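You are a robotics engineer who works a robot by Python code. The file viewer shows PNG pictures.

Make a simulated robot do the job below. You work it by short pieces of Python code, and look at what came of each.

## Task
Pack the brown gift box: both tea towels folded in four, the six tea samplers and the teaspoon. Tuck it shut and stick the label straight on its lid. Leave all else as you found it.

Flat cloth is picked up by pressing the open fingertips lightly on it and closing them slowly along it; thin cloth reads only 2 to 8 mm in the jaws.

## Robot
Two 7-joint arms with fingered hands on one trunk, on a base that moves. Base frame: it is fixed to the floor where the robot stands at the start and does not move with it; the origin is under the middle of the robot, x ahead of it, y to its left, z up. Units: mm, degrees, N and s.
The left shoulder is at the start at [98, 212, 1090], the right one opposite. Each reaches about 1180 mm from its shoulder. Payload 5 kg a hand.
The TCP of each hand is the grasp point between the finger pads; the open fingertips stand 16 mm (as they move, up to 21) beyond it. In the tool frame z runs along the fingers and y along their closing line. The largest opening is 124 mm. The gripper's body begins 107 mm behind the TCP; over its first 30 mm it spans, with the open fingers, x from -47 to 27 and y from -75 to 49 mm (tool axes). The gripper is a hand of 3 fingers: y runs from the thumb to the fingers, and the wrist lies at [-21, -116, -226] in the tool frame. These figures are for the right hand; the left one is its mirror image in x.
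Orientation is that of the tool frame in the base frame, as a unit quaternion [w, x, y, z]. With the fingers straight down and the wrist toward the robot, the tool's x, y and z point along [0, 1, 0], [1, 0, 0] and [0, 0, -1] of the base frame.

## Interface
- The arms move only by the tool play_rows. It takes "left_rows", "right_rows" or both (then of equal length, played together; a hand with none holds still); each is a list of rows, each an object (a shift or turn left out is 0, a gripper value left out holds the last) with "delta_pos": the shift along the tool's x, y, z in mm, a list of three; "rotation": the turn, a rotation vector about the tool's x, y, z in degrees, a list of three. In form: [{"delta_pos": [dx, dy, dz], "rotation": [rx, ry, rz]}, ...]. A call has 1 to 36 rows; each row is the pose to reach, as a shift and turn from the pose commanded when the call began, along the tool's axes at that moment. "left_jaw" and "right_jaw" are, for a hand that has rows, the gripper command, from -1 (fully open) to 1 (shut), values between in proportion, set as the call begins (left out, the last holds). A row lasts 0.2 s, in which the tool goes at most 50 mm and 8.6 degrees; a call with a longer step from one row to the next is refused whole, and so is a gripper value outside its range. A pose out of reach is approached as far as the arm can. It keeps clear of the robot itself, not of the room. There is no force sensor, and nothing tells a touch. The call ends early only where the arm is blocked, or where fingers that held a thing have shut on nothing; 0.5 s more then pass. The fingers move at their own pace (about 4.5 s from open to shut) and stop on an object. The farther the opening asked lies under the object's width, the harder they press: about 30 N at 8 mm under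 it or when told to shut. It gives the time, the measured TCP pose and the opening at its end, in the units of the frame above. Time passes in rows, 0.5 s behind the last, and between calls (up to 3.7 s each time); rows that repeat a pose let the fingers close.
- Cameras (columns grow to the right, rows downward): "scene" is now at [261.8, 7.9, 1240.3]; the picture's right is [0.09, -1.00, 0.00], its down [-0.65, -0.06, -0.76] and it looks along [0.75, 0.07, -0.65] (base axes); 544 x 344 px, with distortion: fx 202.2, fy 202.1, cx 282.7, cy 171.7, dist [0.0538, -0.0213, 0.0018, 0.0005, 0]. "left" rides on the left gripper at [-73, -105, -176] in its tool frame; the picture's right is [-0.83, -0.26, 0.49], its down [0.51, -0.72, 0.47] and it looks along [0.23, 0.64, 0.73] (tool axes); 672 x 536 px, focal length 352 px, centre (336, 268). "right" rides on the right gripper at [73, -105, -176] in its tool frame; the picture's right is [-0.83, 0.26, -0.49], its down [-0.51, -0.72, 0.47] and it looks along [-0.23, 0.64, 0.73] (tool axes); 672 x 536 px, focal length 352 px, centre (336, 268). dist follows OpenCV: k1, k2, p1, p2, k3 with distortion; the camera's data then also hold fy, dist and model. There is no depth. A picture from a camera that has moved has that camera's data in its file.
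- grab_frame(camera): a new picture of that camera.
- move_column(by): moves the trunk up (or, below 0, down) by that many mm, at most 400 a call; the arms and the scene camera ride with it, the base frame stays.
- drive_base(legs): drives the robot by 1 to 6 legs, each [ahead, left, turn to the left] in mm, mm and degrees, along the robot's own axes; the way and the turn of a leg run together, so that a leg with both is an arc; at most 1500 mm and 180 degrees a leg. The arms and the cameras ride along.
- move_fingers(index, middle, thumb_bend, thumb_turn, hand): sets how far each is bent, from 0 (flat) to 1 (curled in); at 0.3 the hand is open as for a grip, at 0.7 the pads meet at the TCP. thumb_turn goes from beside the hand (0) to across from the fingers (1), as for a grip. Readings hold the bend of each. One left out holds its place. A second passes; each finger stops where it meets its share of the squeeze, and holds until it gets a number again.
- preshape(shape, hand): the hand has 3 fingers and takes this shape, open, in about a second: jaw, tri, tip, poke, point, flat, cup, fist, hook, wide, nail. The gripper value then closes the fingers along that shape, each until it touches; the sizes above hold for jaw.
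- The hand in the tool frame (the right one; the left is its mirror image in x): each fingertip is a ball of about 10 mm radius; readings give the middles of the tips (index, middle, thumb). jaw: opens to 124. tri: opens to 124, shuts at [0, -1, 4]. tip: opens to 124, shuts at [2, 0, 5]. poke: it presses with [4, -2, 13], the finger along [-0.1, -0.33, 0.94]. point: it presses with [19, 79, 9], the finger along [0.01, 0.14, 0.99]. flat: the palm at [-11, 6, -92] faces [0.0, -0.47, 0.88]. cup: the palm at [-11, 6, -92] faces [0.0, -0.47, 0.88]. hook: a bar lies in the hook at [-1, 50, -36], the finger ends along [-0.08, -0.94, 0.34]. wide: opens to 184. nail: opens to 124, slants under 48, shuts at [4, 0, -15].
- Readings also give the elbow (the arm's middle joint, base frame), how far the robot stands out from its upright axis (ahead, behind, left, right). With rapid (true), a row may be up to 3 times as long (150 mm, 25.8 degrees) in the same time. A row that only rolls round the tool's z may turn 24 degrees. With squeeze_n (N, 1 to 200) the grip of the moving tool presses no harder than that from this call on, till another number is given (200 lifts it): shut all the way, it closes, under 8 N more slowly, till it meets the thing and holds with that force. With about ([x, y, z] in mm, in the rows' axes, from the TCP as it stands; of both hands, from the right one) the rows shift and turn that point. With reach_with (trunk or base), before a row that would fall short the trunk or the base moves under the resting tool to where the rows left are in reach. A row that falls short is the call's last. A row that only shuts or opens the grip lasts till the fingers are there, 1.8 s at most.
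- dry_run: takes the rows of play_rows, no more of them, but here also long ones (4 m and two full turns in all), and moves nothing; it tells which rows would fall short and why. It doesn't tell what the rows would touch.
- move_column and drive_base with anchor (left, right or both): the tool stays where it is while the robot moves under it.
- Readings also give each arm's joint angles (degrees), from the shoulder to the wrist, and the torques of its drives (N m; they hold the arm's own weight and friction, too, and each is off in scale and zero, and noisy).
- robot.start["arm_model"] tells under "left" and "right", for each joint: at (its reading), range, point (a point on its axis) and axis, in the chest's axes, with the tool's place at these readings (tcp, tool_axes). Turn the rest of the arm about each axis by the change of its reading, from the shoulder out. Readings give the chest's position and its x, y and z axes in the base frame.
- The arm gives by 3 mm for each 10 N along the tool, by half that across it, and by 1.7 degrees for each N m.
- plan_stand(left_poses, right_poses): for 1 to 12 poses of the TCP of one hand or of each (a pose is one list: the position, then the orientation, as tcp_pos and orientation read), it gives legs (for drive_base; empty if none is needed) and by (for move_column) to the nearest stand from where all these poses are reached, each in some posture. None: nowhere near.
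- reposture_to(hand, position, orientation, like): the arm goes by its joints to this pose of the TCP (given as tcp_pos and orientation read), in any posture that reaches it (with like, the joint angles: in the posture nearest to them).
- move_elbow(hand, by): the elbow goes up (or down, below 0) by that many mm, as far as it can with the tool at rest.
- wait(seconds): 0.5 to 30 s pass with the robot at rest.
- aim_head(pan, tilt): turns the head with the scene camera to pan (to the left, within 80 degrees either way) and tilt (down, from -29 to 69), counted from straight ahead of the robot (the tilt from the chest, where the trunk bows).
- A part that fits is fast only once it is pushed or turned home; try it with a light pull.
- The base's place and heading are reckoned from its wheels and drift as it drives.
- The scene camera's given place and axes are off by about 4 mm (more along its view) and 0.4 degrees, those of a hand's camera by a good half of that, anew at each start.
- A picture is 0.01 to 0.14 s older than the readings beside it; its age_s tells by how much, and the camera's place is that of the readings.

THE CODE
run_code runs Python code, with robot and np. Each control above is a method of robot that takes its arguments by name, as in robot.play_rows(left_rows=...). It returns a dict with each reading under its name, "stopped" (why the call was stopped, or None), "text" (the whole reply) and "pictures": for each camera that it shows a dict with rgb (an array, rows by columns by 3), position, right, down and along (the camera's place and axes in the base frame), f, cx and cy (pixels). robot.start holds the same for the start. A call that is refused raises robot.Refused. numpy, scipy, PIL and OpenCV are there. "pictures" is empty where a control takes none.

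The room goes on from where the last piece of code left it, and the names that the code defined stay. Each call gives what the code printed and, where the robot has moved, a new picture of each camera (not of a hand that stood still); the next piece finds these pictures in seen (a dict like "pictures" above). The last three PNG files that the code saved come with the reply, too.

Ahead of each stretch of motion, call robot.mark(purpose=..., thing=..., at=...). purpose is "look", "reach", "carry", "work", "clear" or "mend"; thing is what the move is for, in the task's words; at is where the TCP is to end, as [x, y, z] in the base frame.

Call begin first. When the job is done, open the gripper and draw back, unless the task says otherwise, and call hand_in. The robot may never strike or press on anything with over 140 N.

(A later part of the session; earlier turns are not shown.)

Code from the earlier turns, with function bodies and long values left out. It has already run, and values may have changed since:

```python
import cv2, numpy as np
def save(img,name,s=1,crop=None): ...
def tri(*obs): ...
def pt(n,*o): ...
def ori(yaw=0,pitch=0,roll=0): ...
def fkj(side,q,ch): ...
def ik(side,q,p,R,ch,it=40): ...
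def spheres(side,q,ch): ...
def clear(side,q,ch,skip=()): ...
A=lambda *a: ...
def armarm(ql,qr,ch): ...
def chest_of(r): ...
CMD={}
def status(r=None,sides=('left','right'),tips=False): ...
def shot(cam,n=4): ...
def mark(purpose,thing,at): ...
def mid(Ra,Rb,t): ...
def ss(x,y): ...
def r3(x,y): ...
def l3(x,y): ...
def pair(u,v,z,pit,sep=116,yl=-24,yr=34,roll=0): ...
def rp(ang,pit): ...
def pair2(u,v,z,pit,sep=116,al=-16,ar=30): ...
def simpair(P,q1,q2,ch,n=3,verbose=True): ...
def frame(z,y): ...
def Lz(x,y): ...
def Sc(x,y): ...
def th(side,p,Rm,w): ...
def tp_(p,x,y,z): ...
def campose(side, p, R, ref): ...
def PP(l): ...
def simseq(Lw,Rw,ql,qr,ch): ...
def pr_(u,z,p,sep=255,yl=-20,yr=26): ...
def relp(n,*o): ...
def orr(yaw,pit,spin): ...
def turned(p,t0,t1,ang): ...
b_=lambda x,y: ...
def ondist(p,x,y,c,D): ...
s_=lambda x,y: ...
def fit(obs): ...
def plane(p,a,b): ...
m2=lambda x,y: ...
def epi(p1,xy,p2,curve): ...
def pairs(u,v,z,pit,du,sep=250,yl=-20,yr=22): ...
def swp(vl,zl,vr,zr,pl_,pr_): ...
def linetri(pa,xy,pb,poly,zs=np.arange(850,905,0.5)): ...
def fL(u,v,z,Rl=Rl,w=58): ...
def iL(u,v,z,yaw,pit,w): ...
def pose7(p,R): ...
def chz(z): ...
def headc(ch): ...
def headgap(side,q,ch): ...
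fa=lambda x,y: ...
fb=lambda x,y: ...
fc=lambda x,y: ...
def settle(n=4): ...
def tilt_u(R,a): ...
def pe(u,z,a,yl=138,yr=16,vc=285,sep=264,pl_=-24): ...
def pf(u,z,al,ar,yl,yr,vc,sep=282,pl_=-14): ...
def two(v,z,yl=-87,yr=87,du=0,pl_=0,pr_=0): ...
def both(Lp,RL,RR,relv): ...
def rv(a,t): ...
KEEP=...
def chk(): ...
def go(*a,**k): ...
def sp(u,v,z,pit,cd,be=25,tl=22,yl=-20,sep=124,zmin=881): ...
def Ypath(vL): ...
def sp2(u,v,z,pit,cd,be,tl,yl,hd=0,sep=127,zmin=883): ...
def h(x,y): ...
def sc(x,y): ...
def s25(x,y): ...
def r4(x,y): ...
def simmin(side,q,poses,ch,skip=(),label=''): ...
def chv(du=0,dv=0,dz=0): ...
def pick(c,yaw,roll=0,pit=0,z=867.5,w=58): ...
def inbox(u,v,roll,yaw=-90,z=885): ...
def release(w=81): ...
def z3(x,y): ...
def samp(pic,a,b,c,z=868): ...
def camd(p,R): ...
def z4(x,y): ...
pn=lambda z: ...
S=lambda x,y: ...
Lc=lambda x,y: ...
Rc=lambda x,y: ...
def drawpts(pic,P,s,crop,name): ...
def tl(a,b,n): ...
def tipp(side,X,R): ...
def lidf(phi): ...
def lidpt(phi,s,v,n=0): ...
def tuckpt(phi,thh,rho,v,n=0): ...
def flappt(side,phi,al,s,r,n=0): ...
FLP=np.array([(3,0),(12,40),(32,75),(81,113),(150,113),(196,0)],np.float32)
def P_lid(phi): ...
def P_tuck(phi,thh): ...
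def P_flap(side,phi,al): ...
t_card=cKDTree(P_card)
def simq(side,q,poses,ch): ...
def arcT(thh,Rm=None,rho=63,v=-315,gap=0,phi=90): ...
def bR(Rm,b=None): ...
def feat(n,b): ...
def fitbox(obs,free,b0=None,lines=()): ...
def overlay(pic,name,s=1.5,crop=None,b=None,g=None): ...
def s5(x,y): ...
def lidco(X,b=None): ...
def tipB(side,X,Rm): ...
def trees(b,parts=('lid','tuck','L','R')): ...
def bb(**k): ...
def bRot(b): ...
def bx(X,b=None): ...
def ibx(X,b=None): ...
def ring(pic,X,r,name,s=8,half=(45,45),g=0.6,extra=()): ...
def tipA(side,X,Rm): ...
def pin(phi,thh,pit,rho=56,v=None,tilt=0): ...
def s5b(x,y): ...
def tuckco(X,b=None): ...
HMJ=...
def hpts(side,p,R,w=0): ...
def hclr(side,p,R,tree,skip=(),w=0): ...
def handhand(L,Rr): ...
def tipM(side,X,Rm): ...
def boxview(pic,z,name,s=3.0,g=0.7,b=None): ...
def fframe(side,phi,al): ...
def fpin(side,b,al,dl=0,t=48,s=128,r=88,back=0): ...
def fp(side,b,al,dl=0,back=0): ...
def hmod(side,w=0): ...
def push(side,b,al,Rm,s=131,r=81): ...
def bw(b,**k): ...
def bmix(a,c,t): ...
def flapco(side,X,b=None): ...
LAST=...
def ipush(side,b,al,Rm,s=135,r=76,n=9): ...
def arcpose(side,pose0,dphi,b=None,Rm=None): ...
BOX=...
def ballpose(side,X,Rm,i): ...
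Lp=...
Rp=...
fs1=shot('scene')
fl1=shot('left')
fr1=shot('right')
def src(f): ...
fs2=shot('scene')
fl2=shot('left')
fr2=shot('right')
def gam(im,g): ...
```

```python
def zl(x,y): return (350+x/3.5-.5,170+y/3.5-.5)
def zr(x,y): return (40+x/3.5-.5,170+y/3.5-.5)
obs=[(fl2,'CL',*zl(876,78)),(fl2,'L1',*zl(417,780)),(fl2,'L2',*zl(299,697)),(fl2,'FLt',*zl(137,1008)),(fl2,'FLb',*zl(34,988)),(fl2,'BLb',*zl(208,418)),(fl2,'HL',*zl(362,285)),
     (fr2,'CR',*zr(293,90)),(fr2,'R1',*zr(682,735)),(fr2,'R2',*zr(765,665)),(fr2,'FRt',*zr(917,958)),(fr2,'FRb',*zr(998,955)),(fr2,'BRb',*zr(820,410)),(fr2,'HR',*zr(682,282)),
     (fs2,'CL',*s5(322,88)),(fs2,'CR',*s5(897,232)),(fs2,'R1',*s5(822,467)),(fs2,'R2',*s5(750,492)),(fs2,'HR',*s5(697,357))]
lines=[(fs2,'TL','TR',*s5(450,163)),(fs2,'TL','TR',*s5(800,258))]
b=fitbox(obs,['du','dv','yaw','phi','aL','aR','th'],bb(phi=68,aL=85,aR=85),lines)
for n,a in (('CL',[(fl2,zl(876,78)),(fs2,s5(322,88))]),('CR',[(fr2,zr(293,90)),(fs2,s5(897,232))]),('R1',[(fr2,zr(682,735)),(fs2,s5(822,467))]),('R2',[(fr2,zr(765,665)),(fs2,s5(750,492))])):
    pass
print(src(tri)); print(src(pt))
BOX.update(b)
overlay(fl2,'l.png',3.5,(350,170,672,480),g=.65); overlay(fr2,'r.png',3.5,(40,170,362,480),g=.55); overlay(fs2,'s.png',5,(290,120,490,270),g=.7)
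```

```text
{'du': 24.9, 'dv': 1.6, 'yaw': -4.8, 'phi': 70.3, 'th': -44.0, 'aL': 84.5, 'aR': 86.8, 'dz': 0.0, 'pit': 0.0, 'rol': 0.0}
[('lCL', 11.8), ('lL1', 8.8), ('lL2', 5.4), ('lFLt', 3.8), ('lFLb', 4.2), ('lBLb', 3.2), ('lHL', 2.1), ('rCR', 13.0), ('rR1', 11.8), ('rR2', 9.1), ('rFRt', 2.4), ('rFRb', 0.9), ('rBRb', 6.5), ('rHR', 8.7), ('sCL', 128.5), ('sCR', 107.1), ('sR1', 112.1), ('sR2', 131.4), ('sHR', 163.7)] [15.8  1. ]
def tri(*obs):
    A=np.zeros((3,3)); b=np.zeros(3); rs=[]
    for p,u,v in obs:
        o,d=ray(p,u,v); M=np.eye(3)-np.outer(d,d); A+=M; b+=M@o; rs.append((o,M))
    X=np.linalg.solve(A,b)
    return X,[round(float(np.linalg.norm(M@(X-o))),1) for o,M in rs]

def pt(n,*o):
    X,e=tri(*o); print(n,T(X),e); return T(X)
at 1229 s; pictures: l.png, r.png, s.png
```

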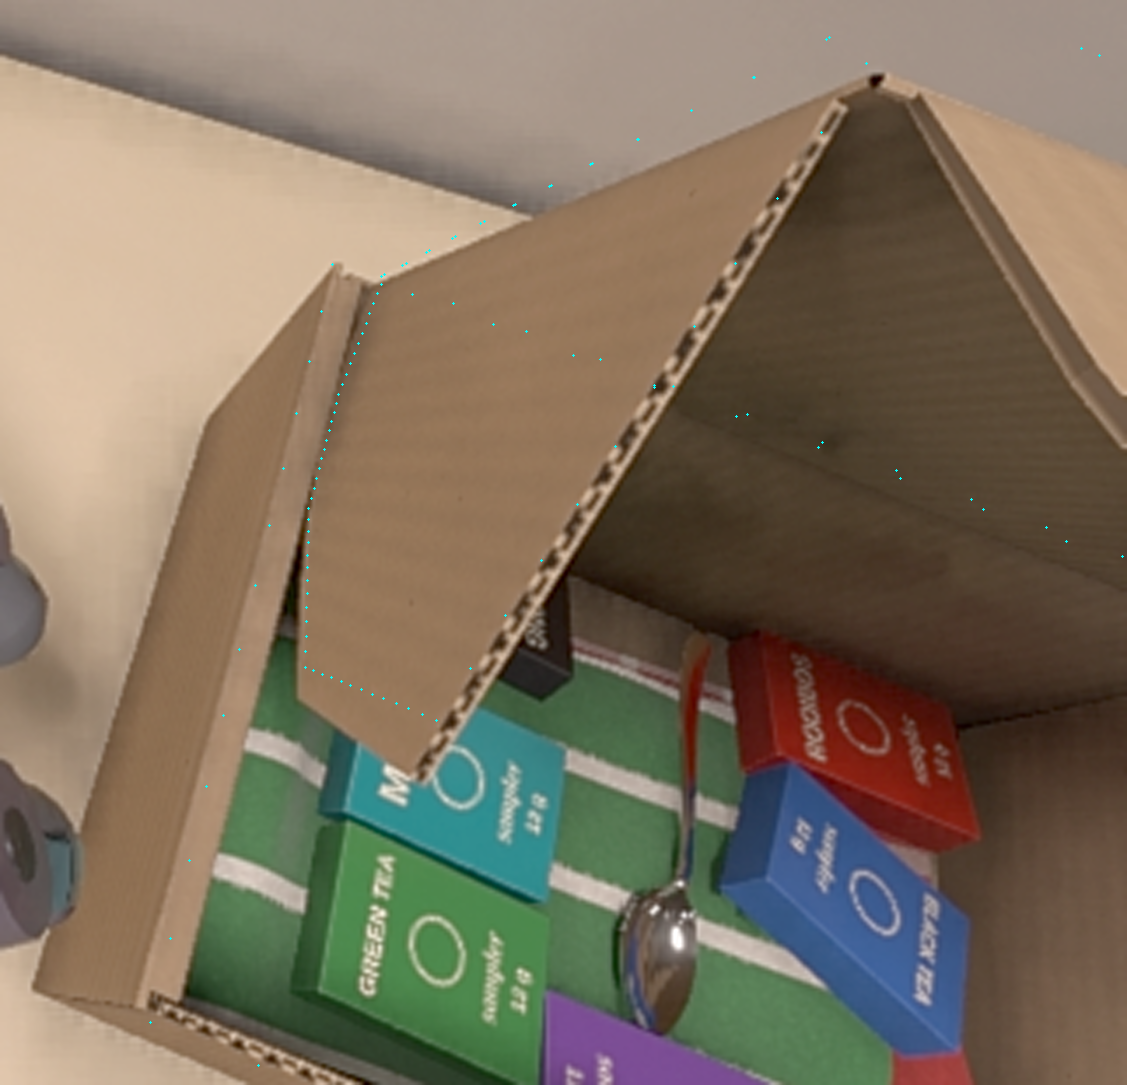

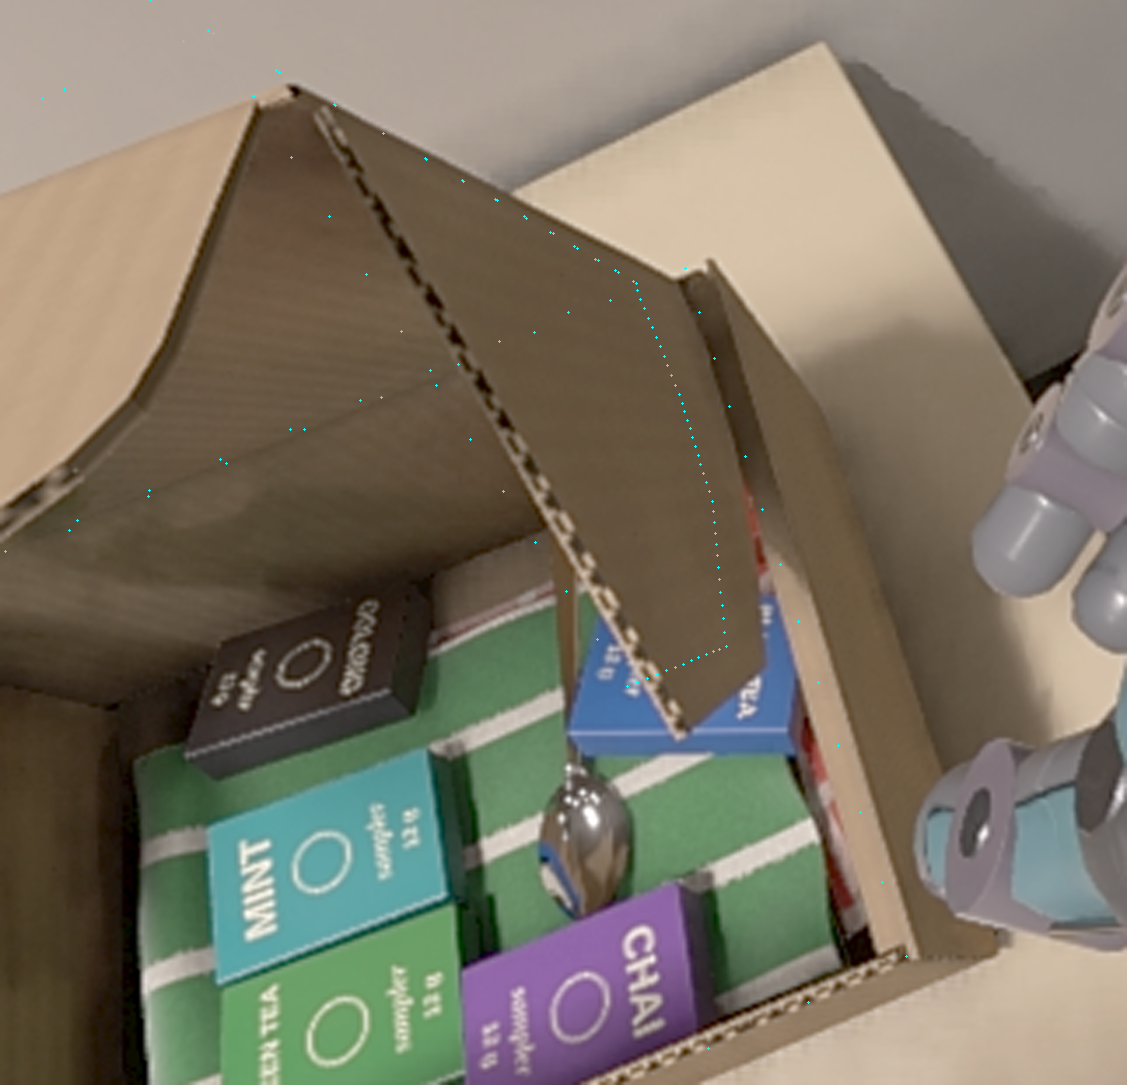

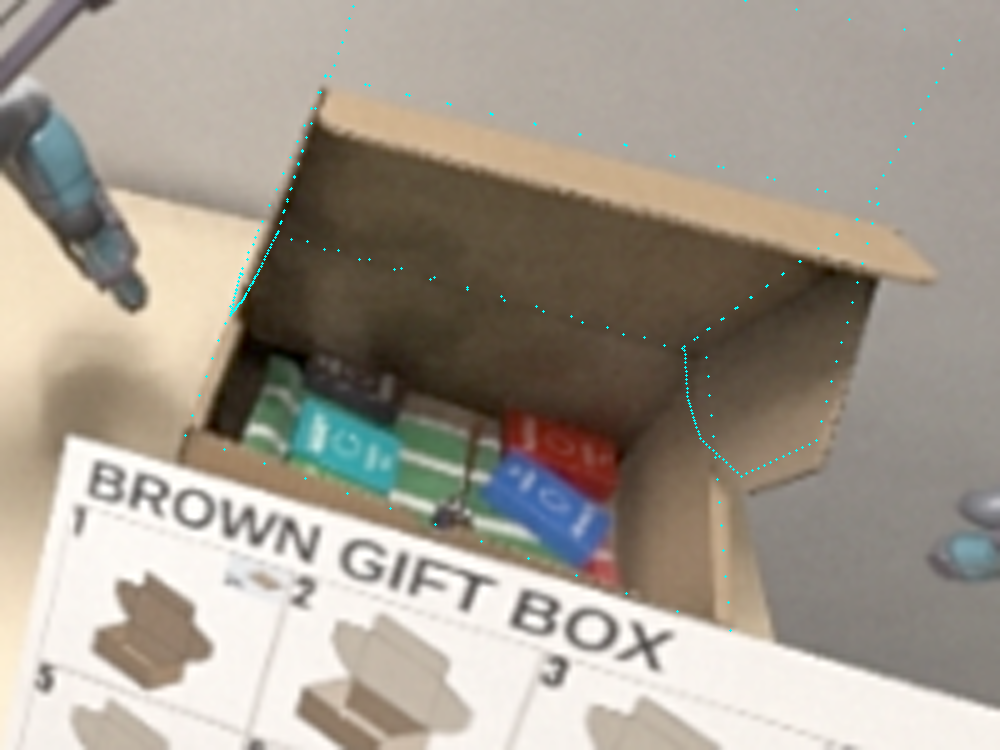

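```python
def zs(x,y): return (290+x/5-.5,120+y/5-.5)
obs=[(fl2,'CL',*zl(876,78)),(fl2,'L1',*zl(417,780)),(fl2,'L2',*zl(299,697)),(fl2,'FLt',*zl(137,1008)),(fl2,'FLb',*zl(34,988)),(fl2,'BLb',*zl(208,418)),(fl2,'HL',*zl(362,285)),
     (fr2,'CR',*zr(293,90)),(fr2,'R1',*zr(682,735)),(fr2,'R2',*zr(765,665)),(fr2,'FRt',*zr(917,958)),(fr2,'FRb',*zr(998,955)),(fr2,'BRb',*zr(820,410)),(fr2,'HR',*zr(682,282)),
     (fs2,'CL',*zs(322,88)),(fs2,'CR',*zs(897,232)),(fs2,'R1',*zs(822,467)),(fs2,'R2',*zs(750,492)),(fs2,'HR',*zs(697,357))]
lines=[(fs2,'TL','TR',*zs(450,163)),(fs2,'TL','TR',*zs(800,258))]
b=fitbox(obs,['du','dv','yaw','phi','aL','aR','th'],bb(phi=68,aL=85,aR=85,th=44),lines)
BOX.update(b)
for n,o in (('CL',[(fl2,*zl(876,78)),(fs2,*zs(322,88))]),('CR',[(fr2,*zr(293,90)),(fs2,*zs(897,232))]),('R1',[(fr2,*zr(682,735)),(fs2,*zs(822,467))]),('R2',[(fr2,*zr(765,665)),(fs2,*zs(750,492))]),('HR',[(fr2,*zr(682,282)),(fs2,*zs(697,357))]),
   ('spoon',[(fl2,*zl(660,960)),(fr2,*zr(585,845))]),('mint',[(fl2,*zl(458,776)),(fr2,*zr(322,861))]),('green',[(fl2,*zl(437,950)),(fr2,*zr(337,1030))])):
    X=pt(n,*o); print('   box',ibx(X), ibx(feat(n,BOX)) if len(n)==2 else '')
overlay(fl2,'l.png',3.5,(350,170,672,480),g=.65); overlay(fr2,'r.png',3.5,(40,170,362,480),g=.55); overlay(fs2,'s.png',5,(290,120,490,270),g=.7)
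```

```text
{'du': 24.9, 'dv': -0.8, 'yaw': -5.5, 'phi': 66.8, 'th': 47.7, 'aL': 85.3, 'aR': 85.0, 'dz': 0.0, 'pit': 0.0, 'rol': 0.0}
[('lCL', 3.9), ('lL1', 1.9), ('lL2', 2.5), ('lFLt', 4.5), ('lFLb', 3.5), ('lBLb', 1.5), ('lHL', 4.0), ('rCR', 5.4), ('rR1', 1.7), ('rR2', 0.8), ('rFRt', 1.2), ('rFRb', 1.4), ('rBRb', 3.5), ('rHR', 5.0), ('sCL', 2.9), ('sCR', 5.2), ('sR1', 1.6), ('sR2', 2.7), ('sHR', 1.4)] [ 1.2 -1.2]
CL [1041.9 -115.2 1156.4] [2.1, 2.1]
   box [1004.1 -111.2 1156.4] [1003.9 -114.  1157.1]
CR [1015.4 -390.3 1156.6] [0.2, 0.2]
   box [1004.  -387.6 1156.6] [1003.9 -382.  1157.1]
R1 [ 928.2 -385.6 1072.3] [0.1, 0.1]
   box [ 916.7 -391.3 1072.3] [ 918.  -391.9 1069.1]
R2 [ 954.9 -389.1 1010.1] [0.5, 0.5]
   box [ 943.6 -392.2 1010.1] [ 945.2 -391.9 1005.7]
HR [1093.7 -399.6  970.4] [1.6, 1.6]
   box [1082.8 -389.5  970.4] [1080. -386.  974.]
spoon [ 977.5 -279.6  866.6] [2.7, 2.7]
   box [ 955.7 -281.1  866.6] 
mint [1011.5 -202.7  881.1] [2.7, 2.7]
   box [ 982.2 -201.2  881.1] 
green [ 958.8 -198.3  883.7] [2.8, 2.8]
   box [ 929.3 -201.9  883.7]
at 1229 s; pictures: l.png, r.png, s.png
```

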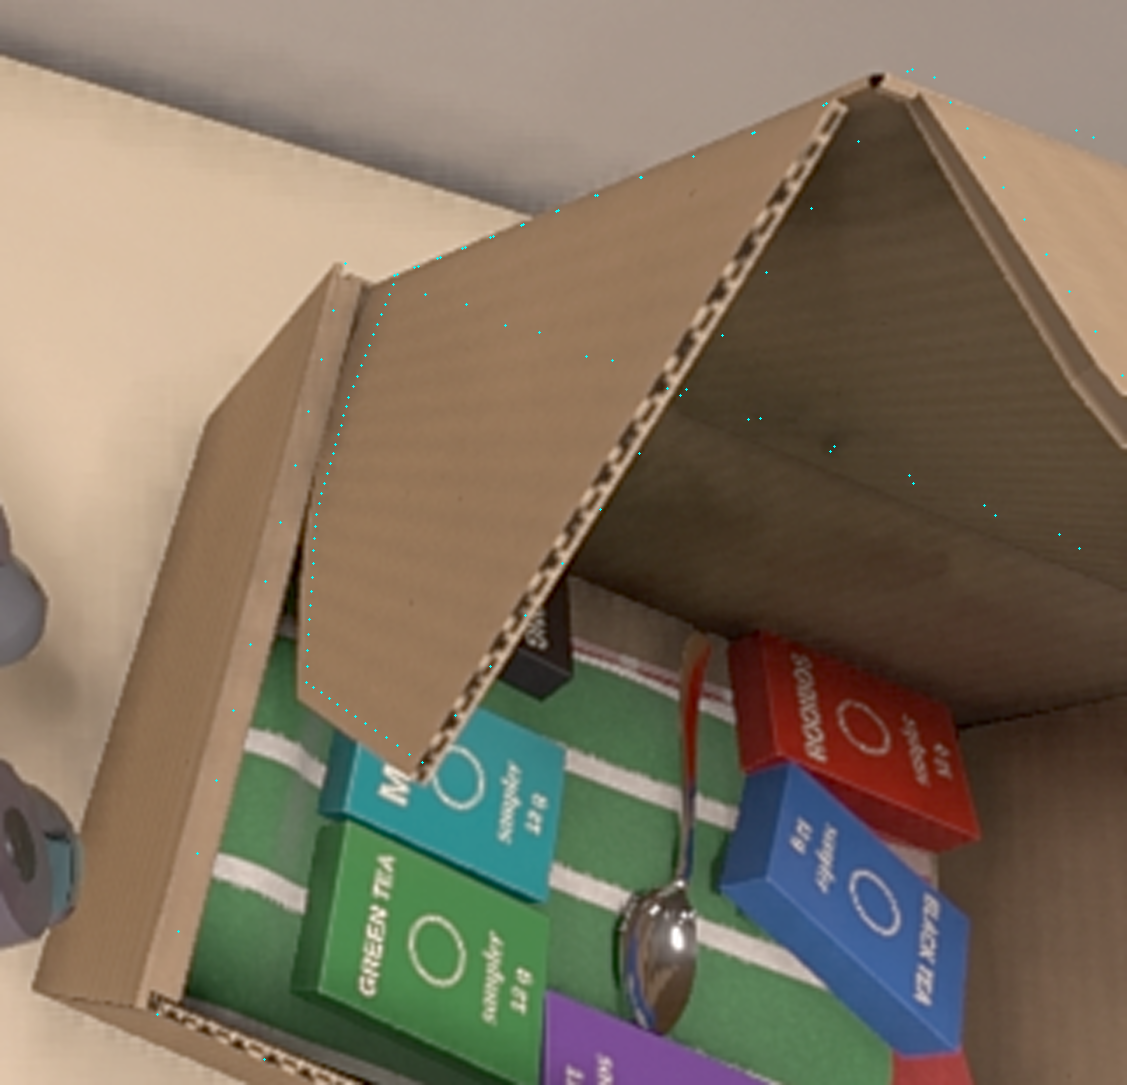

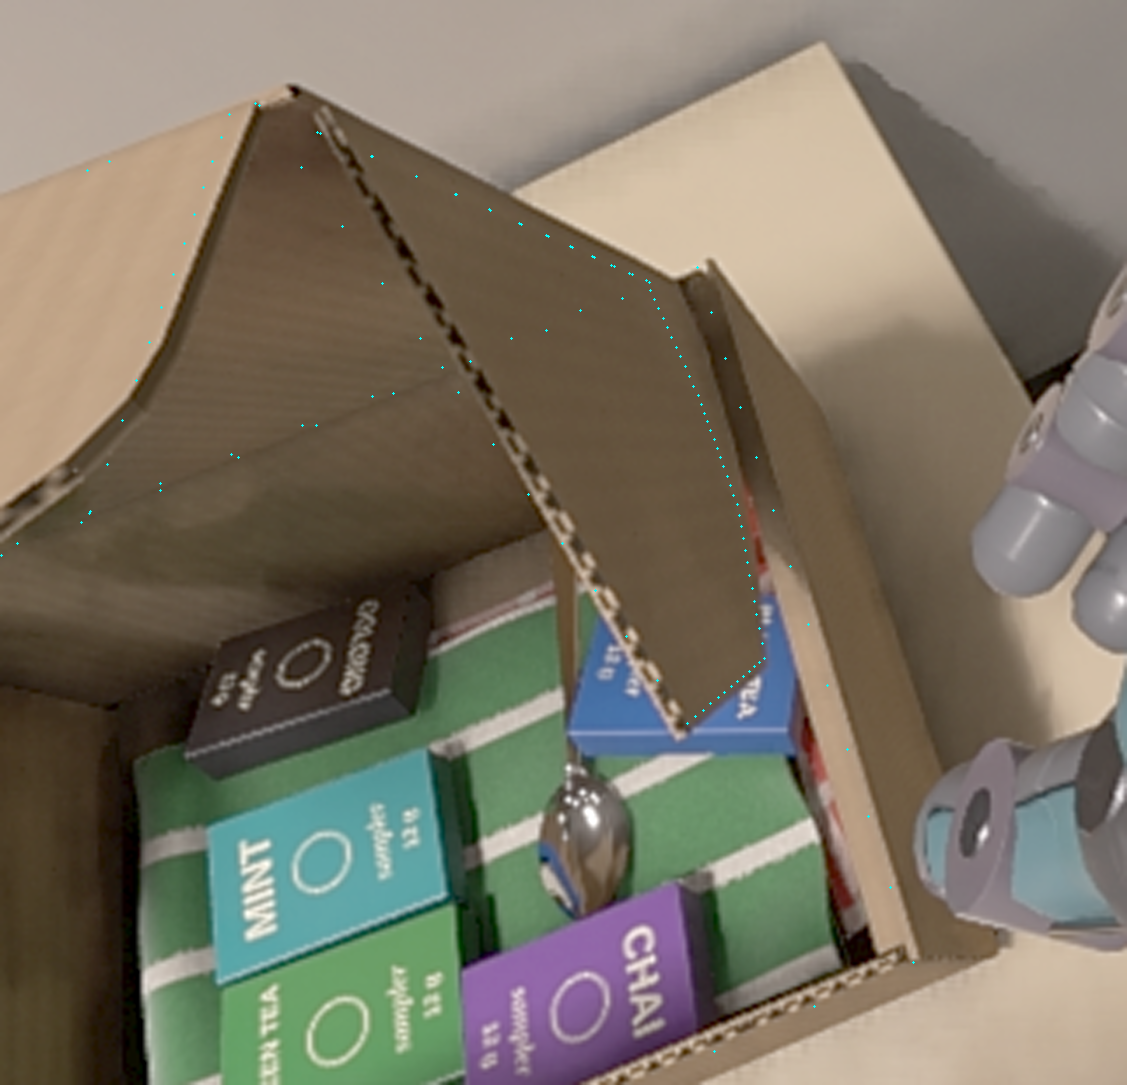

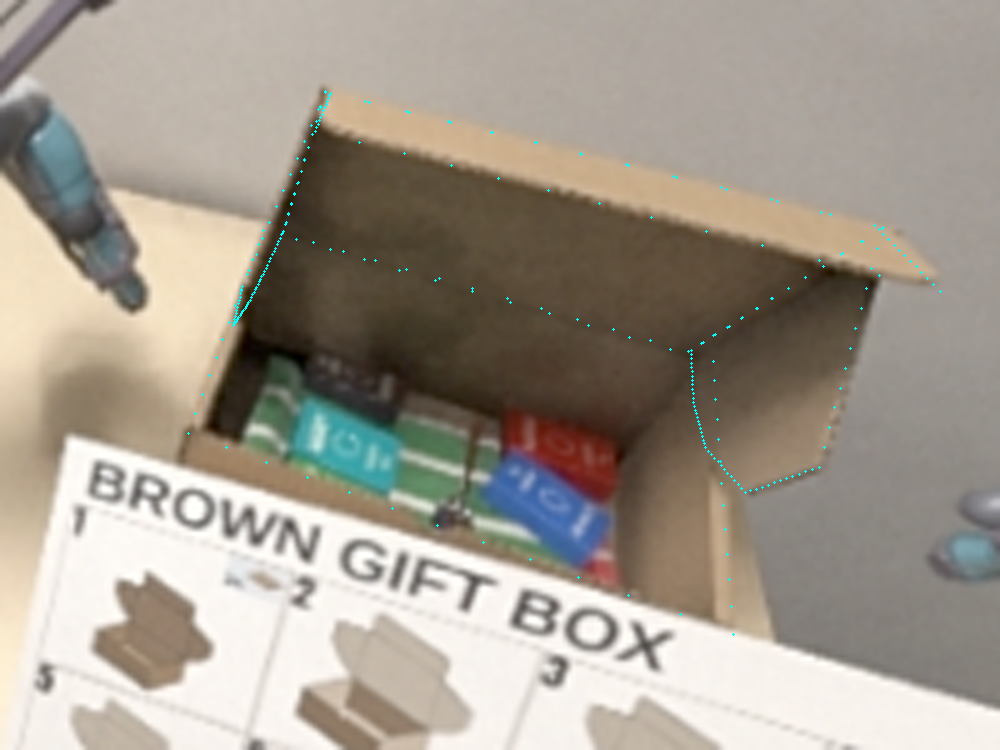

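```python
print([(i,np.round(x[0]),x[1],x[2]) for i,x in enumerate(HMJ)][:60])
ch=chest_of(LAST); qL=np.array(LAST['left_joint angles']); qR=np.array(LAST['right_joint angles'])
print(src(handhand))
def rpush(ph,t,rho,roll,pitch=8,yaw=84,n=11.5,v=-248):
    R=bR(ori(yaw,pitch,roll)); return ballpose('right',tuckpt(ph,t,rho,v,n),R,6)
ST=[(67,47.5,64,24),(56,51,63,14),(46,56,62,4),(39,66,60,2),(33,78,57,2),(28,92,53,2),(24,104,50,2),(18,101,50,2)]
q=qR.copy()
for s in ST:
    p,R=rpush(*s); b=bb(phi=s[0],th=s[1],aL=88,aR=88)
    P,Rr,N=hmod('right'); tr=trees(b,('lid','tuck','box')); d=tr.query(p+P@R.T)[0]-Rr-1.5
    o=np.argsort(d)[:4]
    print(s,np.round(p),[(int(i),N[i],round(d[i])) for i in o],'card',hclr('right',p,R,t_card))
pre=rpush(*ST[0],n=40)
path=[(A(915,-490,1150),mid(CMD['right'][1],pre[1],.3)),(A(935,-430,1235),mid(CMD['right'][1],pre[1],.7)),(pre[0]+A(0,-50,18),mid(CMD['right'][1],pre[1],.95)),pre]+[rpush(*s) for s in ST]
q=simmin('right',qR,path,ch)
```

```text
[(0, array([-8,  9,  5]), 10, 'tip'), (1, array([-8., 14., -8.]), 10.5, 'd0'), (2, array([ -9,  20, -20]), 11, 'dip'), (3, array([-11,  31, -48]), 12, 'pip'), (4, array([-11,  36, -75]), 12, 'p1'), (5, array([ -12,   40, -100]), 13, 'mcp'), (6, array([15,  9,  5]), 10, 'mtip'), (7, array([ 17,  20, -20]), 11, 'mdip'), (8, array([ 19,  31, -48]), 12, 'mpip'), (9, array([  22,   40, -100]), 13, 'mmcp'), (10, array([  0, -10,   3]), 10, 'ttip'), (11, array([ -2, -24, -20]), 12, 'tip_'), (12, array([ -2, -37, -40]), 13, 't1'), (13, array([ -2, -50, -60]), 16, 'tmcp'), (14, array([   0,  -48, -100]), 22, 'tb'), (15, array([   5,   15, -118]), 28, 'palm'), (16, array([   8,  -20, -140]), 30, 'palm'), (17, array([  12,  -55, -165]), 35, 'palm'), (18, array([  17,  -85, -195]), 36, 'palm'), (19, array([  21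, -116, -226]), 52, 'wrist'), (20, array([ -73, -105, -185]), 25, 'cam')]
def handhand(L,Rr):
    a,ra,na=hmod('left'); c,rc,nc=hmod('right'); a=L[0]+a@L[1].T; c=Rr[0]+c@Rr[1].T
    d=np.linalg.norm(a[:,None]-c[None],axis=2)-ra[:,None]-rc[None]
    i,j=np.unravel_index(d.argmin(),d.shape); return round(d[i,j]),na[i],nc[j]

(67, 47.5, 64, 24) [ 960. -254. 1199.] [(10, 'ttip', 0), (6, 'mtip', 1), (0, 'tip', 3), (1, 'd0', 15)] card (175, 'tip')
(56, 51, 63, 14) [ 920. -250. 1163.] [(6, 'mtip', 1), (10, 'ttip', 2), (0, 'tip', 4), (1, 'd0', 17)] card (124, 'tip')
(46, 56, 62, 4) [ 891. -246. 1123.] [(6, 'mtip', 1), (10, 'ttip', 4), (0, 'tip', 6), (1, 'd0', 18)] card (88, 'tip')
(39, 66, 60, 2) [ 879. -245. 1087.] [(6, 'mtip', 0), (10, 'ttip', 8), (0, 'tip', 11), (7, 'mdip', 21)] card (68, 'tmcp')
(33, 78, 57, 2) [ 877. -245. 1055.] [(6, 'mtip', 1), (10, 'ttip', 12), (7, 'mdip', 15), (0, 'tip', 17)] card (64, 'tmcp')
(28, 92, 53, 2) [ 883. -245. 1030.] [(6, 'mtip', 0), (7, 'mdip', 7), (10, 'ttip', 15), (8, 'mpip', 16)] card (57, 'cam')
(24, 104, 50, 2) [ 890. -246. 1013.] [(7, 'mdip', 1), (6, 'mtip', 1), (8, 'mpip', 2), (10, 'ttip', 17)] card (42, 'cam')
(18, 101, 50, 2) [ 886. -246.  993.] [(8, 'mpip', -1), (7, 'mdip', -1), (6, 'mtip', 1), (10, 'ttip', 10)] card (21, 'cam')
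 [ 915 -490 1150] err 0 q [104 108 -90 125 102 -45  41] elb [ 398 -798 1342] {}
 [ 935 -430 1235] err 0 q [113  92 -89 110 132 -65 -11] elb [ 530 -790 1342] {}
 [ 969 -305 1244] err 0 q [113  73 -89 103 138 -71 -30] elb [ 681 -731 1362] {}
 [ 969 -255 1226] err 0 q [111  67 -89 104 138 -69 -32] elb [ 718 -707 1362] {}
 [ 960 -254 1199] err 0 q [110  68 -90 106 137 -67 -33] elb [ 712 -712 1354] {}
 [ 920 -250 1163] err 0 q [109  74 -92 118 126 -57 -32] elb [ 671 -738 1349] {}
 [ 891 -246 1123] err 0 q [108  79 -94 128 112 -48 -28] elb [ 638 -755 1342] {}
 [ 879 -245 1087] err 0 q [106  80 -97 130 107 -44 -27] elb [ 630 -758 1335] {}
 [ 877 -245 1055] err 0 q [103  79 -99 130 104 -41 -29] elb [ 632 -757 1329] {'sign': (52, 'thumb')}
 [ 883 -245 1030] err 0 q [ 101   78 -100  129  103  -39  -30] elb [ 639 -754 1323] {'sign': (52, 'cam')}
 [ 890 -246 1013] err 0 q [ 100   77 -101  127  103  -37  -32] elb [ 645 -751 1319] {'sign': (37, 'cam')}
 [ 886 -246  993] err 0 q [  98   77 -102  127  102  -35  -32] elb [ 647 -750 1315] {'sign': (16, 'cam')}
at 1229 s; pictures: none, as the robot has not moved
```

```python
P,Rr,N=hmod('right')
q0=np.array([103,79,-99,130,104,-41,-29.])
for yaw in (90,97,104,111):
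  for pitch in (0,10,20):
    for roll in (-4,2):
        out=[]; q=q0
        for s in [(33,78,57),(24,104,50),(17,101,50)]:
            p,R=rpush(*s,roll,pitch,yaw); b=bb(phi=s[0],th=s[1],aL=88,aR=88)
            d=trees(b,('lid','tuck','box')).query(p+P@R.T)[0]-Rr-1.5; d[6]=99
            q,e=ik('right',q,p,R,ch,100)
            out.append((N[d.argmin()],round(d.min()),hclr('right',p,R,t_card),round(e)))
        print(yaw,pitch,roll,out[1:],np.round(q).astype(int),list(clear('right',q,ch).items())[0])
```

```text
90 0 -4 [('mdip', 3, (49, 'cam'), 0), ('mdip', 2, (25, 'cam'), 0)] [ 101   74 -103  129   91  -42  -27] ('sign', (20, 'cam'))
90 0 2 [('mdip', 1, (63, 'cam'), 0), ('mpip', -2, (39, 'cam'), 0)] [ 101   73 -102  125   99  -45  -31] ('sign', (34, 'cam'))
90 10 -4 [('mdip', 4, (27, 'cam'), 0), ('mdip', 2, (3, 'cam'), 0)] [  97   78 -102  127  103  -33  -42] ('sign', (-3, 'cam'))
90 10 2 [('mdip', 1, (41, 'cam'), 0), ('mdip', 0, (18, 'cam'), 0)] [  97   77 -101  124  112  -37  -46] ('sign', (13, 'cam'))
90 20 -4 [('mdip', 4, (-1, 'cam'), 0), ('mdip', 2, (-25, 'cam'), 0)] [  92   81 -101  125  125  -26  -66] ('sign', (-30, 'cam'))
90 20 2 [('mdip', 1, (16, 'cam'), 0), ('mdip', -1, (-4, 'cam'), 0)] [  92   79 -100  122  131  -32  -68] ('sign', (-12, 'cam'))
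97 0 -4 [('mdip', 5, (52, 'cam'), 0), ('mdip', 3, (28, 'cam'), 0)] [ 100   73 -102  127   98  -44  -39] ('sign', (23, 'cam'))
97 0 2 [('mdip', 2, (69, 'cam'), 0), ('mdip', 0, (46, 'cam'), 0)] [ 100   72 -101  123  105  -48  -41] ('sign', (41, 'cam'))
97 10 -4 [('mdip', 5, (32, 'cam'), 0), ('mdip', 3, (9, 'cam'), 0)] [  97   77 -101  125  112  -37  -55] ('sign', (4, 'cam'))
97 10 2 [('mdip', 2, (50, 'cam'), 0), ('mdip', 0, (29, 'cam'), 0)] [  97   75 -100  121  118  -42  -56] ('sign', (22, 'cam'))
97 20 -4 [('mdip', 4, (10, 'cam'), 0), ('ttip', 2, (-5, 'cam'), 0)] [ 92  79 -99 122 132 -33 -76] ('sign', (-15, 'cam'))
97 20 2 [('mdip', 2, (31, 'cam'), 0), ('mdip', 0, (16, 'cam'), 0)] [ 92  77 -99 119 135 -39 -75] ('sign', (6, 'cam'))
104 0 -4 [('mdip', 6, (58, 'cam'), 0), ('ttip', 4, (35, 'cam'), 0)] [ 100   72 -101  124  104  -47  -49] ('sign', (30, 'cam'))
104 0 2 [('mdip', 3, (77, 'cam'), 0), ('mdip', 2, (55, 'cam'), 0)] [ 100   70 -100  121  110  -52  -50] ('sign', (49, 'cam'))
104 10 -4 [('mdip', 5, (42, 'cam'), 0), ('ttip', 2, (22, 'cam'), 0)] [  96   75 -100  122  118  -42  -64] ('sign', (15, 'cam'))
104 10 2 [('tmcp', 1, (62, 'cam'), 0), ('tmcp', -2, (43, 'cam'), 0)] [ 97  73 -99 119 123 -47 -64] ('sign', (36, 'cam'))
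104 20 -4 [('tmcp', 3, (28, 'cam'), 0), ('ttip', 0, (16, 'cam'), 0)] [ 92  77 -98 119 136 -40 -82] ('sign', (6, 'cam'))
104 20 2 [('tmcp', -3, (49, 'cam'), 0), ('tmcp', -6, (37, 'cam'), 0)] [ 92  75 -98 116 138 -46 -80] ('sign', (27, 'cam'))
111 0 -4 [('t1', 7, (67, 'mcp'), 0), ('ttip', 3, (45, 'cam'), 0)] [ 100   71 -100  122  109  -51  -58] ('sign', (39, 'cam'))
111 0 2 [('t1', 3, (77, 'mcp'), 0), ('t1', 0, (66, 'cam'), 0)] [ 100   69 -100  119  113  -56  -58] ('sign', (59, 'cam'))
111 10 -4 [('tmcp', -1, (56, 'cam'), 0), ('tmcp', -5, (39, 'cam'), 0)] [ 96  74 -99 119 123 -48 -72] ('sign', (31, 'cam'))
111 10 2 [('tmcp', -6, (77, 'cam'), 0), ('tmcp', -10, (60, 'cam'), 0)] [ 96  71 -99 116 126 -53 -71] ('sign', (52, 'cam'))
111 20 -4 [('tmcp', -6, (48, 'cam'), 0), ('tmcp', -9, (39, 'cam'), 0)] [ 92  75 -97 116 138 -47 -87] ('sign', (29, 'cam'))
111 20 2 [('tmcp', -13, (70, 'cam'), 0), ('tmcp', -16, (59, 'cam'), 0)] [ 92  72 -97 112 139 -53 -84] ('sign', (50, 'cam'))
at 1229 s; pictures: none, as the robot has not moved
```

```python
PL,RrL,NL=hmod('left')
q0=np.array([88,30,-81,100,80,-60,60.])
b67=bb(aL=88,aR=88); b46=bb(phi=46,th=56,aL=88,aR=88)
t67=trees(b67,('lid','tuck','L','box')); t46=trees(b46,('lid','tuck','L','box'))
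import io,contextlib
for yaw in (-75,-90,-100):
  for pitch in (10,25):
    for roll in (-8,-18):
        R=bR(ori(yaw,pitch,roll)); p,_=ballpose('left',A(1094,-248,956),R,0)
        p1=p+A(35,30,30)
        with contextlib.redirect_stdout(io.StringIO()):
            q=simmin('left',qL,[(A(1090,20,1075),mid(CMD['left'][1],R,.5)),(A(1170,-110,1040),R),(p1,R),(p,R)],ch)
        e=np.linalg.norm(fkj('left',q,ch)[0]-p)
        o=[]
        for tr in (t67,t46):
            d=tr.query(p+PL@R.T)[0]-RrL-1.5; d[0]=99; i=np.argsort(d)[:2]; o.append([(NL[k],round(d[k])) for k in i]+[('cam',round(d[20]))])
        print(yaw,pitch,roll,np.round(p),'e',round(e),np.round(q).astype(int),o,list(clear('left',q,ch).items())[:2],handhand((p,R),rpush(46,56,62,4,0,104)))
```

```text
-75 10 -8 [1125. -249.  958.] e 0 [ 86   6 -79  61 108 -57 -47] [[('cam', -22), ('tip_', -1), ('cam', -22)], [('tip_', -1), ('d0', 4), ('cam', 36)]] [('wall', (90, 'fore')), ('table', (159, 'thumb'))] (141, 'cam', 'mpip')
-75 10 -18 [1126. -249.  957.] e 0 [ 85   1 -76  49 113 -67 -51] [[('tip_', 3), ('d0', 6), ('cam', 10)], [('tip_', 3), ('d0', 6), ('cam', 63)]] [('wall', (53, 'fore')), ('sign', (123, 'elbow'))] (173, 'cam', 'mpip')
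-75 25 -8 [1125. -249.  956.] e 0 [ 79   9 -72  62 117 -53 -61] [[('tmcp', -7), ('t1', -5), ('cam', 9)], [('t1', -5), ('tmcp', -4), ('cam', 18)]] [('wall', (98, 'fore')), ('disp', (135, 'fore'))] (174, 'cam', 'mpip')
-75 25 -18 [1126. -249.  954.] e 0 [ 80   4 -69  50 122 -65 -63] [[('tmcp', 2), ('t1', 2), ('cam', 21)], [('tmcp', 2), ('t1', 2), ('cam', 43)]] [('wall', (60, 'fore')), ('sign', (131, 'elbow'))] (201, 'cam', 'mpip')
-90 10 -8 [1128. -251.  958.] e 0 [ 87  -1 -77  47 113 -71 -66] [[('d0', 3), ('dip', 4), ('cam', 13)], [('d0', 3), ('dip', 4), ('cam', 63)]] [('wall', (48, 'fore')), ('sign', (112, 'elbow'))] (179, 'cam', 'mpip')
-90 10 -18 [1128. -252.  957.] e 0 [ 90 -10 -79  26 122 -83 -72] [[('d0', 5), ('dip', 8), ('cam', 46)], [('d0', 5), ('dip', 8), ('cam', 91)]] [('wall', (10, 'fore')), ('sign', (63, 'elbow'))] (207, 'cam', 'mpip')
-90 25 -8 [1128. -251.  956.] e 0 [ 82   1 -70  44 122 -72 -77] [[('d0', 3), ('dip', 4), ('cam', 30)], [('d0', 3), ('dip', 4), ('cam', 52)]] [('wall', (43, 'fore')), ('sign', (109, 'elbow'))] (207, 'mcp', 'mtip')
-90 25 -18 [1128. -252.  954.] e 0 [  91  -11 -103   18  160  -84  -87] [[('d0', 6), ('dip', 8), ('cam', 50)], [('d0', 6), ('dip', 8), ('cam', 75)]] [('wall', (6, 'fore')), ('sign', (57, 'elbow'))] (225, 'mcp', 'mtip')
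-100 10 -8 [1129. -253.  958.] e 0 [ 89  -8 -76  34 115 -82 -79] [[('d0', 3), ('dip', 3), ('cam', 37)], [('d0', 3), ('dip', 3), ('cam', 83)]] [('wall', (22, 'fore')), ('sign', (74, 'elbow'))] (202, 'cam', 'mpip')
-100 10 -18 [1130. -253.  957.] e 35 [ 89 -16 -56  12  98 -94 -82] [[('d0', 5), ('dip', 7), ('cam', 69)], [('d0', 5), ('dip', 7), ('cam', 109)]] [('wall', (-4, 'fore')), ('sign', (44, 'elbow'))] (223, 'mcp', 'mtip')
-100 25 -8 [1129. -253.  956.] e 0 [ 88  -8 -82  24 136 -84 -91] [[('d0', 4), ('dip', 5), ('cam', 49)], [('d0', 4), ('dip', 5), ('cam', 73)]] [('wall', (10, 'fore')), ('sign', (63, 'elbow'))] (210, 'mcp', 'mtip')
-100 25 -18 [1130. -254.  954.] e 19 [  92  -12 -106   15  163  -89  -93] [[('d0', 6), ('dip', 8), ('cam', 72)], [('d0', 6), ('dip', 8), ('cam', 95)]] [('wall', (3, 'fore')), ('sign', (53, 'elbow'))] (227, 'p1', 'mtip')
at 1229 s; pictures: none, as the robot has not moved
```

```python
def rpush(ph,t,rho,roll,pitch=-2,yaw=105,n=11.5,v=-249):
    R=bR(ori(yaw,pitch,roll)); return ballpose('right',tuckpt(ph,t,rho,v,n),R,6)
RLb=bR(ori(-83,10,-10))
def lbr(u,v=-249,z=957): return ballpose('left',A(u,v,z),RLb,0)
def simboth(Ls,Rs,bs,q1=None,q2=None,n=4,skipL=(),skipR=()):
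    q1=np.array(LAST['left_joint angles']) if q1 is None else q1; q2=np.array(LAST['right_joint angles']) if q2 is None else q2
    prev=(CMD['left'],CMD['right']); 
    for k,(a,c,b) in enumerate(zip(Ls,Rs,bs)):
        tr=trees(b,('lid','tuck','L','R','box')); res={}
        def upd(k,v):
            if k not in res or v[0]<res[k][0]: res[k]=v
        for t in np.arange(1,n+1)/n:
            qs=[]; ps=[]
            for side,q,p0,p1,sk in (('left',q1,prev[0],a,skipL),('right',q2,prev[1],c,skipR)):
                pp=p0[0]+(p1[0]-p0[0])*t; Rm=mid(p0[1],p1[1],t); q,e=ik(side,q,pp,Rm,ch); qs.append(q); ps.append((pp,Rm))
                if e>2: upd(side[0]+'ERR',(-round(e),))
                if t==1 or b is bs[max(k-1,0)]:
                    upd(side[0]+'box',hclr(side,pp,Rm,tr,sk))
                    for cc,rr,nn in spheres(side,q,ch):
                        if nn in('fore','elbow'): upd(side[0]+'armbox',(round(tr.query(cc)[0]-rr),nn))
                upd(side[0]+'card',hclr(side,pp,Rm,t_card))
                for kk,vv in clear(side,q,ch,('table',)).items(): upd(side[0]+kk,vv)
            q1,q2=qs; upd('arms',(armarm(q1,q2,ch)[0],)); upd('hands',handhand(*ps))
        prev=(a,c)
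        print(k,np.round(a[0]).astype(int),np.round(c[0]).astype(int),np.round(q1).astype(int),np.round(q2).astype(int),{k:v for k,v in res.items() if v[0]<75})
    return q1,q2
pre=rpush(67,47.5,64,24,n=36,yaw=100,pitch=0)
L0=CMD['left'][1]; R0=CMD['right'][1]
L1=[(A(1020,20,1068),mid(L0,RLb,.25)),(A(1110,-10,1055),mid(L0,RLb,.55)),(A(1165,-90,1025),mid(L0,RLb,.8)),(lbr(1130,-200,985)[0],RLb)]
R1=[(A(918,-488,1150),mid(R0,pre[1],.3)),(A(935,-445,1225),mid(R0,pre[1],.6)),(pre[0]+A(-4,-70,18),mid(R0,pre[1],.88)),pre]
ST=[(67,47.5,64,24,0,100),(56,51,63,14,0,102),(46,56,62,4,-1,104),(39,66,60,-1),(33,78,57,-3),(28,92,53,-3),(24,104,50,-3),(17,101,50,-3)]
L2=[lbr(1125,-215,975),lbr(1112,-238,962),lbr(1097)]+[lbr(1094)]*5
simboth(L1+L2,R1+[rpush(*s) for s in ST],[b67]*4+[bb(phi=s[0],th=s[1],aL=89,aR=89) for s in ST],skipR=('mtip',));
```

```text
0 [1020   20 1068] [ 918 -488 1150] [ 92  51 -84 113  69 -46  70] [104 106 -89 122 106 -49  35] {'rbox': (68, 'tip'), 'rsign': (71, 'thumb')}
1 [1110  -10 1055] [ 935 -445 1225] [ 91  37 -80  87 105 -46   2] [111  91 -87 108 129 -70  -5] {'rbox': (60, 'tip')}
2 [1165  -90 1025] [ 966 -328 1241] [ 89  18 -75  61 114 -63 -39] [111  70 -85  99 135 -82 -29] {'lbox': (50, 'tip'), 'lwall': (59, 'fore'), 'rbox': (38, 'tip')}
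3 [1167 -206  987] [ 970 -258 1223] [ 89   0 -75  42 115 -73 -64] [110  59 -86  97 135 -86 -38] {'lbox': (37, 'tip'), 'lwall': (19, 'fore'), 'rbox': (27, 'tip')}
4 [1161 -220  977] [ 962 -257 1200] [ 89   0 -76  43 114 -71 -63] [108  60 -86  99 134 -84 -38] {'lwall': (20, 'fore'), 'lbox': (32, 'tip'), 'larmbox': (67, 'fore'), 'rbox': (3, 'tip')}
5 [1146 -242  964] [ 922 -254 1165] [ 87   0 -76  46 113 -69 -61] [107  66 -86 111 126 -75 -40] {'lwall': (29, 'fore'), 'lbox': (20, 'd0'), 'larmbox': (62, 'fore'), 'rbox': (4, 'tip')}
6 [1130 -251  959] [ 894 -252 1124] [ 87   1 -77  50 113 -67 -59] [105  71 -87 121 117 -66 -42] {'lwall': (44, 'fore'), 'lbox': (6, 'd0'), 'larmbox': (69, 'fore'), 'rbox': (5, 'ttip')}
7 [1127 -251  959] [ 882 -251 1088] [ 86   2 -77  51 112 -67 -58] [102  73 -89 126 110 -61 -43] {'lwall': (57, 'fore'), 'rcard': (68, 'pip'), 'rsign': (74, 'knuckle'), 'lbox': (3, 'd0'), 'rbox': (6, 'ttip')}
8 [1127 -251  959] [ 880 -251 1056] [ 86   2 -77  51 112 -67 -58] [100  73 -91 127 106 -57 -44] {'lwall': (59, 'fore'), 'rcard': (61, 'p1'), 'rsign': (56, 'knuckle'), 'lbox': (3, 'd0'), 'rbox': (8, 'ttip')}
9 [1127 -251  959] [ 886 -251 1030] [ 86   2 -77  51 112 -67 -58] [ 98  72 -92 126 105 -55 -46] {'lwall': (59, 'fore'), 'rcard': (62, 'p1'), 'rsign': (56, 'knuckle'), 'lbox': (3, 'd0'), 'rbox': (9, 'ttip')}
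10 [1127 -251  959] [ 893 -252 1013] [ 86   2 -77  51 112 -67 -58] [ 97  72 -93 124 104 -54 -47] {'lwall': (59, 'fore'), 'rcard': (65, 'mcp'), 'rsign': (60, 'cam'), 'lbox': (3, 'd0'), 'rbox': (5, 'mdip')}
11 [1127 -251  959] [ 888 -251  990] [ 86   2 -77  51 112 -67 -58] [ 95  72 -94 124 102 -52 -47] {'lwall': (59, 'fore'), 'rcard': (42, 'cam'), 'rsign': (37, 'cam'), 'lbox': (3, 'd0'), 'rbox': (4, 'mdip')}
at 1229 s; pictures: none, as the robot has not moved
```

```python
RLb=bR(ori(-81,10,-10)); RLp=bR(ori(-76,10,-6))
L1=[(A(1010,10,1064),mid(L0,RLp,.3)),(A(1085,-5,1048),mid(L0,RLp,.6)),(A(1140,-70,1015),mid(L0,RLp,.88)),ballpose('left',A(1114,-150,980),RLp,0)]
L2=[ballpose('left',A(1113,-165,975),mid(RLp,RLb,.1),0),ballpose('left',A(1107,-215,962),mid(RLp,RLb,.6),0),lbr(1099)]+[lbr(1094)]*5
simboth(L1+L2,R1+[rpush(*s) for s in ST],[b67]*4+[bb(phi=s[0],th=s[1],aL=89,aR=89) for s in ST],skipR=('mtip',));
print(robot.dry_run.__doc__ if 0 else '')
d=go(left=L1,right=R1,dry=True)
```

```text
0 [1010   10 1064] [ 918 -488 1150] [ 92  51 -85 115  67 -45  68] [104 106 -89 122 106 -49  35] {'rbox': (68, 'tip'), 'rsign': (71, 'thumb')}
1 [1085   -5 1048] [ 935 -445 1225] [ 92  41 -84  93 100 -42   4] [111  91 -87 108 129 -70  -5] {'rbox': (60, 'tip')}
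2 [1140  -70 1015] [ 966 -328 1241] [ 89  24 -78  72 112 -57 -40] [111  70 -85  99 135 -82 -29] {'lbox': (40, 'tip'), 'rbox': (38, 'tip')}
3 [1155 -154  983] [ 970 -258 1223] [ 88  13 -78  60 112 -61 -55] [110  59 -86  97 135 -86 -38] {'lbox': (17, 'tip'), 'lwall': (66, 'fore'), 'rbox': (27, 'tip')}
4 [1152 -168  977] [ 962 -257 1200] [ 88  11 -78  59 112 -61 -55] [108  60 -86  99 134 -84 -38] {'lwall': (65, 'fore'), 'lbox': (20, 'tip'), 'rbox': (3, 'tip')}
5 [1142 -218  964] [ 922 -254 1165] [ 87   6 -79  55 113 -63 -56] [107  66 -86 111 126 -75 -40] {'lwall': (61, 'fore'), 'lbox': (14, 'tip_'), 'rbox': (4, 'tip')}
6 [1131 -251  959] [ 894 -252 1124] [ 87   2 -79  52 114 -64 -57] [105  71 -87 121 117 -66 -42] {'lwall': (60, 'fore'), 'lbox': (8, 'd0'), 'larmbox': (72, 'fore'), 'rbox': (5, 'ttip')}
7 [1126 -251  959] [ 882 -251 1088] [ 87   3 -79  53 113 -64 -56] [102  73 -89 126 110 -61 -43] {'lwall': (61, 'fore'), 'rcard': (68, 'pip'), 'rsign': (74, 'knuckle'), 'lbox': (3, 'tip_'), 'rbox': (6, 'ttip')}
8 [1126 -251  959] [ 880 -251 1056] [ 87   3 -79  53 113 -64 -56] [100  73 -91 127 106 -57 -44] {'lwall': (65, 'fore'), 'rcard': (61, 'p1'), 'rsign': (56, 'knuckle'), 'lbox': (3, 'tip_'), 'rbox': (8, 'ttip')}
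9 [1126 -251  959] [ 886 -251 1030] [ 87   3 -79  53 113 -64 -56] [ 98  72 -92 126 105 -55 -46] {'lwall': (65, 'fore'), 'rcard': (62, 'p1'), 'rsign': (56, 'knuckle'), 'lbox': (3, 'tip_'), 'rbox': (9, 'ttip')}
10 [1126 -251  959] [ 893 -252 1013] [ 87   3 -79  53 113 -64 -56] [ 97  72 -93 124 104 -54 -47] {'lwall': (65, 'fore'), 'rcard': (65, 'mcp'), 'rsign': (60, 'cam'), 'lbox': (3, 'tip_'), 'rbox': (5, 'mdip')}
11 [1126 -251  959] [ 888 -251  990] [ 87   3 -79  53 113 -64 -56] [ 95  72 -94 124 102 -52 -47] {'lwall': (65, 'fore'), 'rcard': (42, 'cam'), 'rsign': (37, 'cam'), 'lbox': (3, 'tip_'), 'rbox': (4, 'mdip')}

Traceback (most recent call last):
  File "code588", line 6, in <module>
    d=go(left=L1,right=R1,dry=True)
  File "code443", line 14, in go
    if kk!='go' and globals()[kk] is not v: globals()[kk]=v; raise RuntimeError('helper overwritten: '+kk)
                                                             ^^^^^^^^^^^^^^^^^^^^^^^^^^^^^^^^^^^^^^^^^^^^^
RuntimeError: helper overwritten: gam
at 1229 s; pictures: none, as the robot has not moved
```

```python
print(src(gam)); print(list(KEEP))
d=go(left=L1,right=R1,dry=True)
mark('reach','tuck flap of the lid',pre[0])
r=go(left=L1,right=R1,wl=0,wr=0,step=36,deg=7)
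status(r,tips=True)
fs3=shot('scene'); fl3=shot('left'); fr3=shot('right')
overlay(fl3,'l.png',g=.7); overlay(fr3,'r.png',g=.7); overlay(fs3,'s.png',5,(290,100,490,270),g=.7)
```

```text
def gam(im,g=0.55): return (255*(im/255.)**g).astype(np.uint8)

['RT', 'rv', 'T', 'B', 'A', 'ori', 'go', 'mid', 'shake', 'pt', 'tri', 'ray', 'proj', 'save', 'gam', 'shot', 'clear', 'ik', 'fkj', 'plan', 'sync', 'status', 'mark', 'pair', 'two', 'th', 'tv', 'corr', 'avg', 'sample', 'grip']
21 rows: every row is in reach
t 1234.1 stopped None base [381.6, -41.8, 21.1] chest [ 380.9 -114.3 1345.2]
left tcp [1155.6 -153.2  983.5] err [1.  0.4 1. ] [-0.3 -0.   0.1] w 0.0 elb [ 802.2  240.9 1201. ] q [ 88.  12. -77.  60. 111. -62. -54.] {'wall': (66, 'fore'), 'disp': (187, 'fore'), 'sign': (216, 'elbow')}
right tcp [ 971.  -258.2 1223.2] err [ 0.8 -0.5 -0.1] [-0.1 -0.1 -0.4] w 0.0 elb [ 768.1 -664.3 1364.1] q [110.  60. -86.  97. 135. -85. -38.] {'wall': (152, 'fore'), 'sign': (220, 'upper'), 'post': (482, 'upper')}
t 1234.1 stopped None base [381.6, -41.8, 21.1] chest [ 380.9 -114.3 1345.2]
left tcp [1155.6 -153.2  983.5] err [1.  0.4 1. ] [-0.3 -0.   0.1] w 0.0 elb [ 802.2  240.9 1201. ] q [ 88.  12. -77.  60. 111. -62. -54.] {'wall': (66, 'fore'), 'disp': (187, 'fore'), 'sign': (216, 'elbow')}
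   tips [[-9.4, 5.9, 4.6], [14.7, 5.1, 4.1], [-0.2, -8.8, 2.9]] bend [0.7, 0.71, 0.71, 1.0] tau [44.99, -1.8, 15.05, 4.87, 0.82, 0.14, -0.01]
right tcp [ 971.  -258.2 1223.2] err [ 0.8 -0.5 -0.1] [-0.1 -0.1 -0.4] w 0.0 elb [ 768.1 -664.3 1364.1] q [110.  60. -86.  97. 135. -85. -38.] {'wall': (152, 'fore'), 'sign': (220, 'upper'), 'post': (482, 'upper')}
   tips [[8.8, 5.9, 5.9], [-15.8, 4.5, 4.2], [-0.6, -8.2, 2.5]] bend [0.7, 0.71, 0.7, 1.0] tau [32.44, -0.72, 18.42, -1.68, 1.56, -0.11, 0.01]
at 1234 s; pictures: scene, right, left, l.png, r.png, s.png
```

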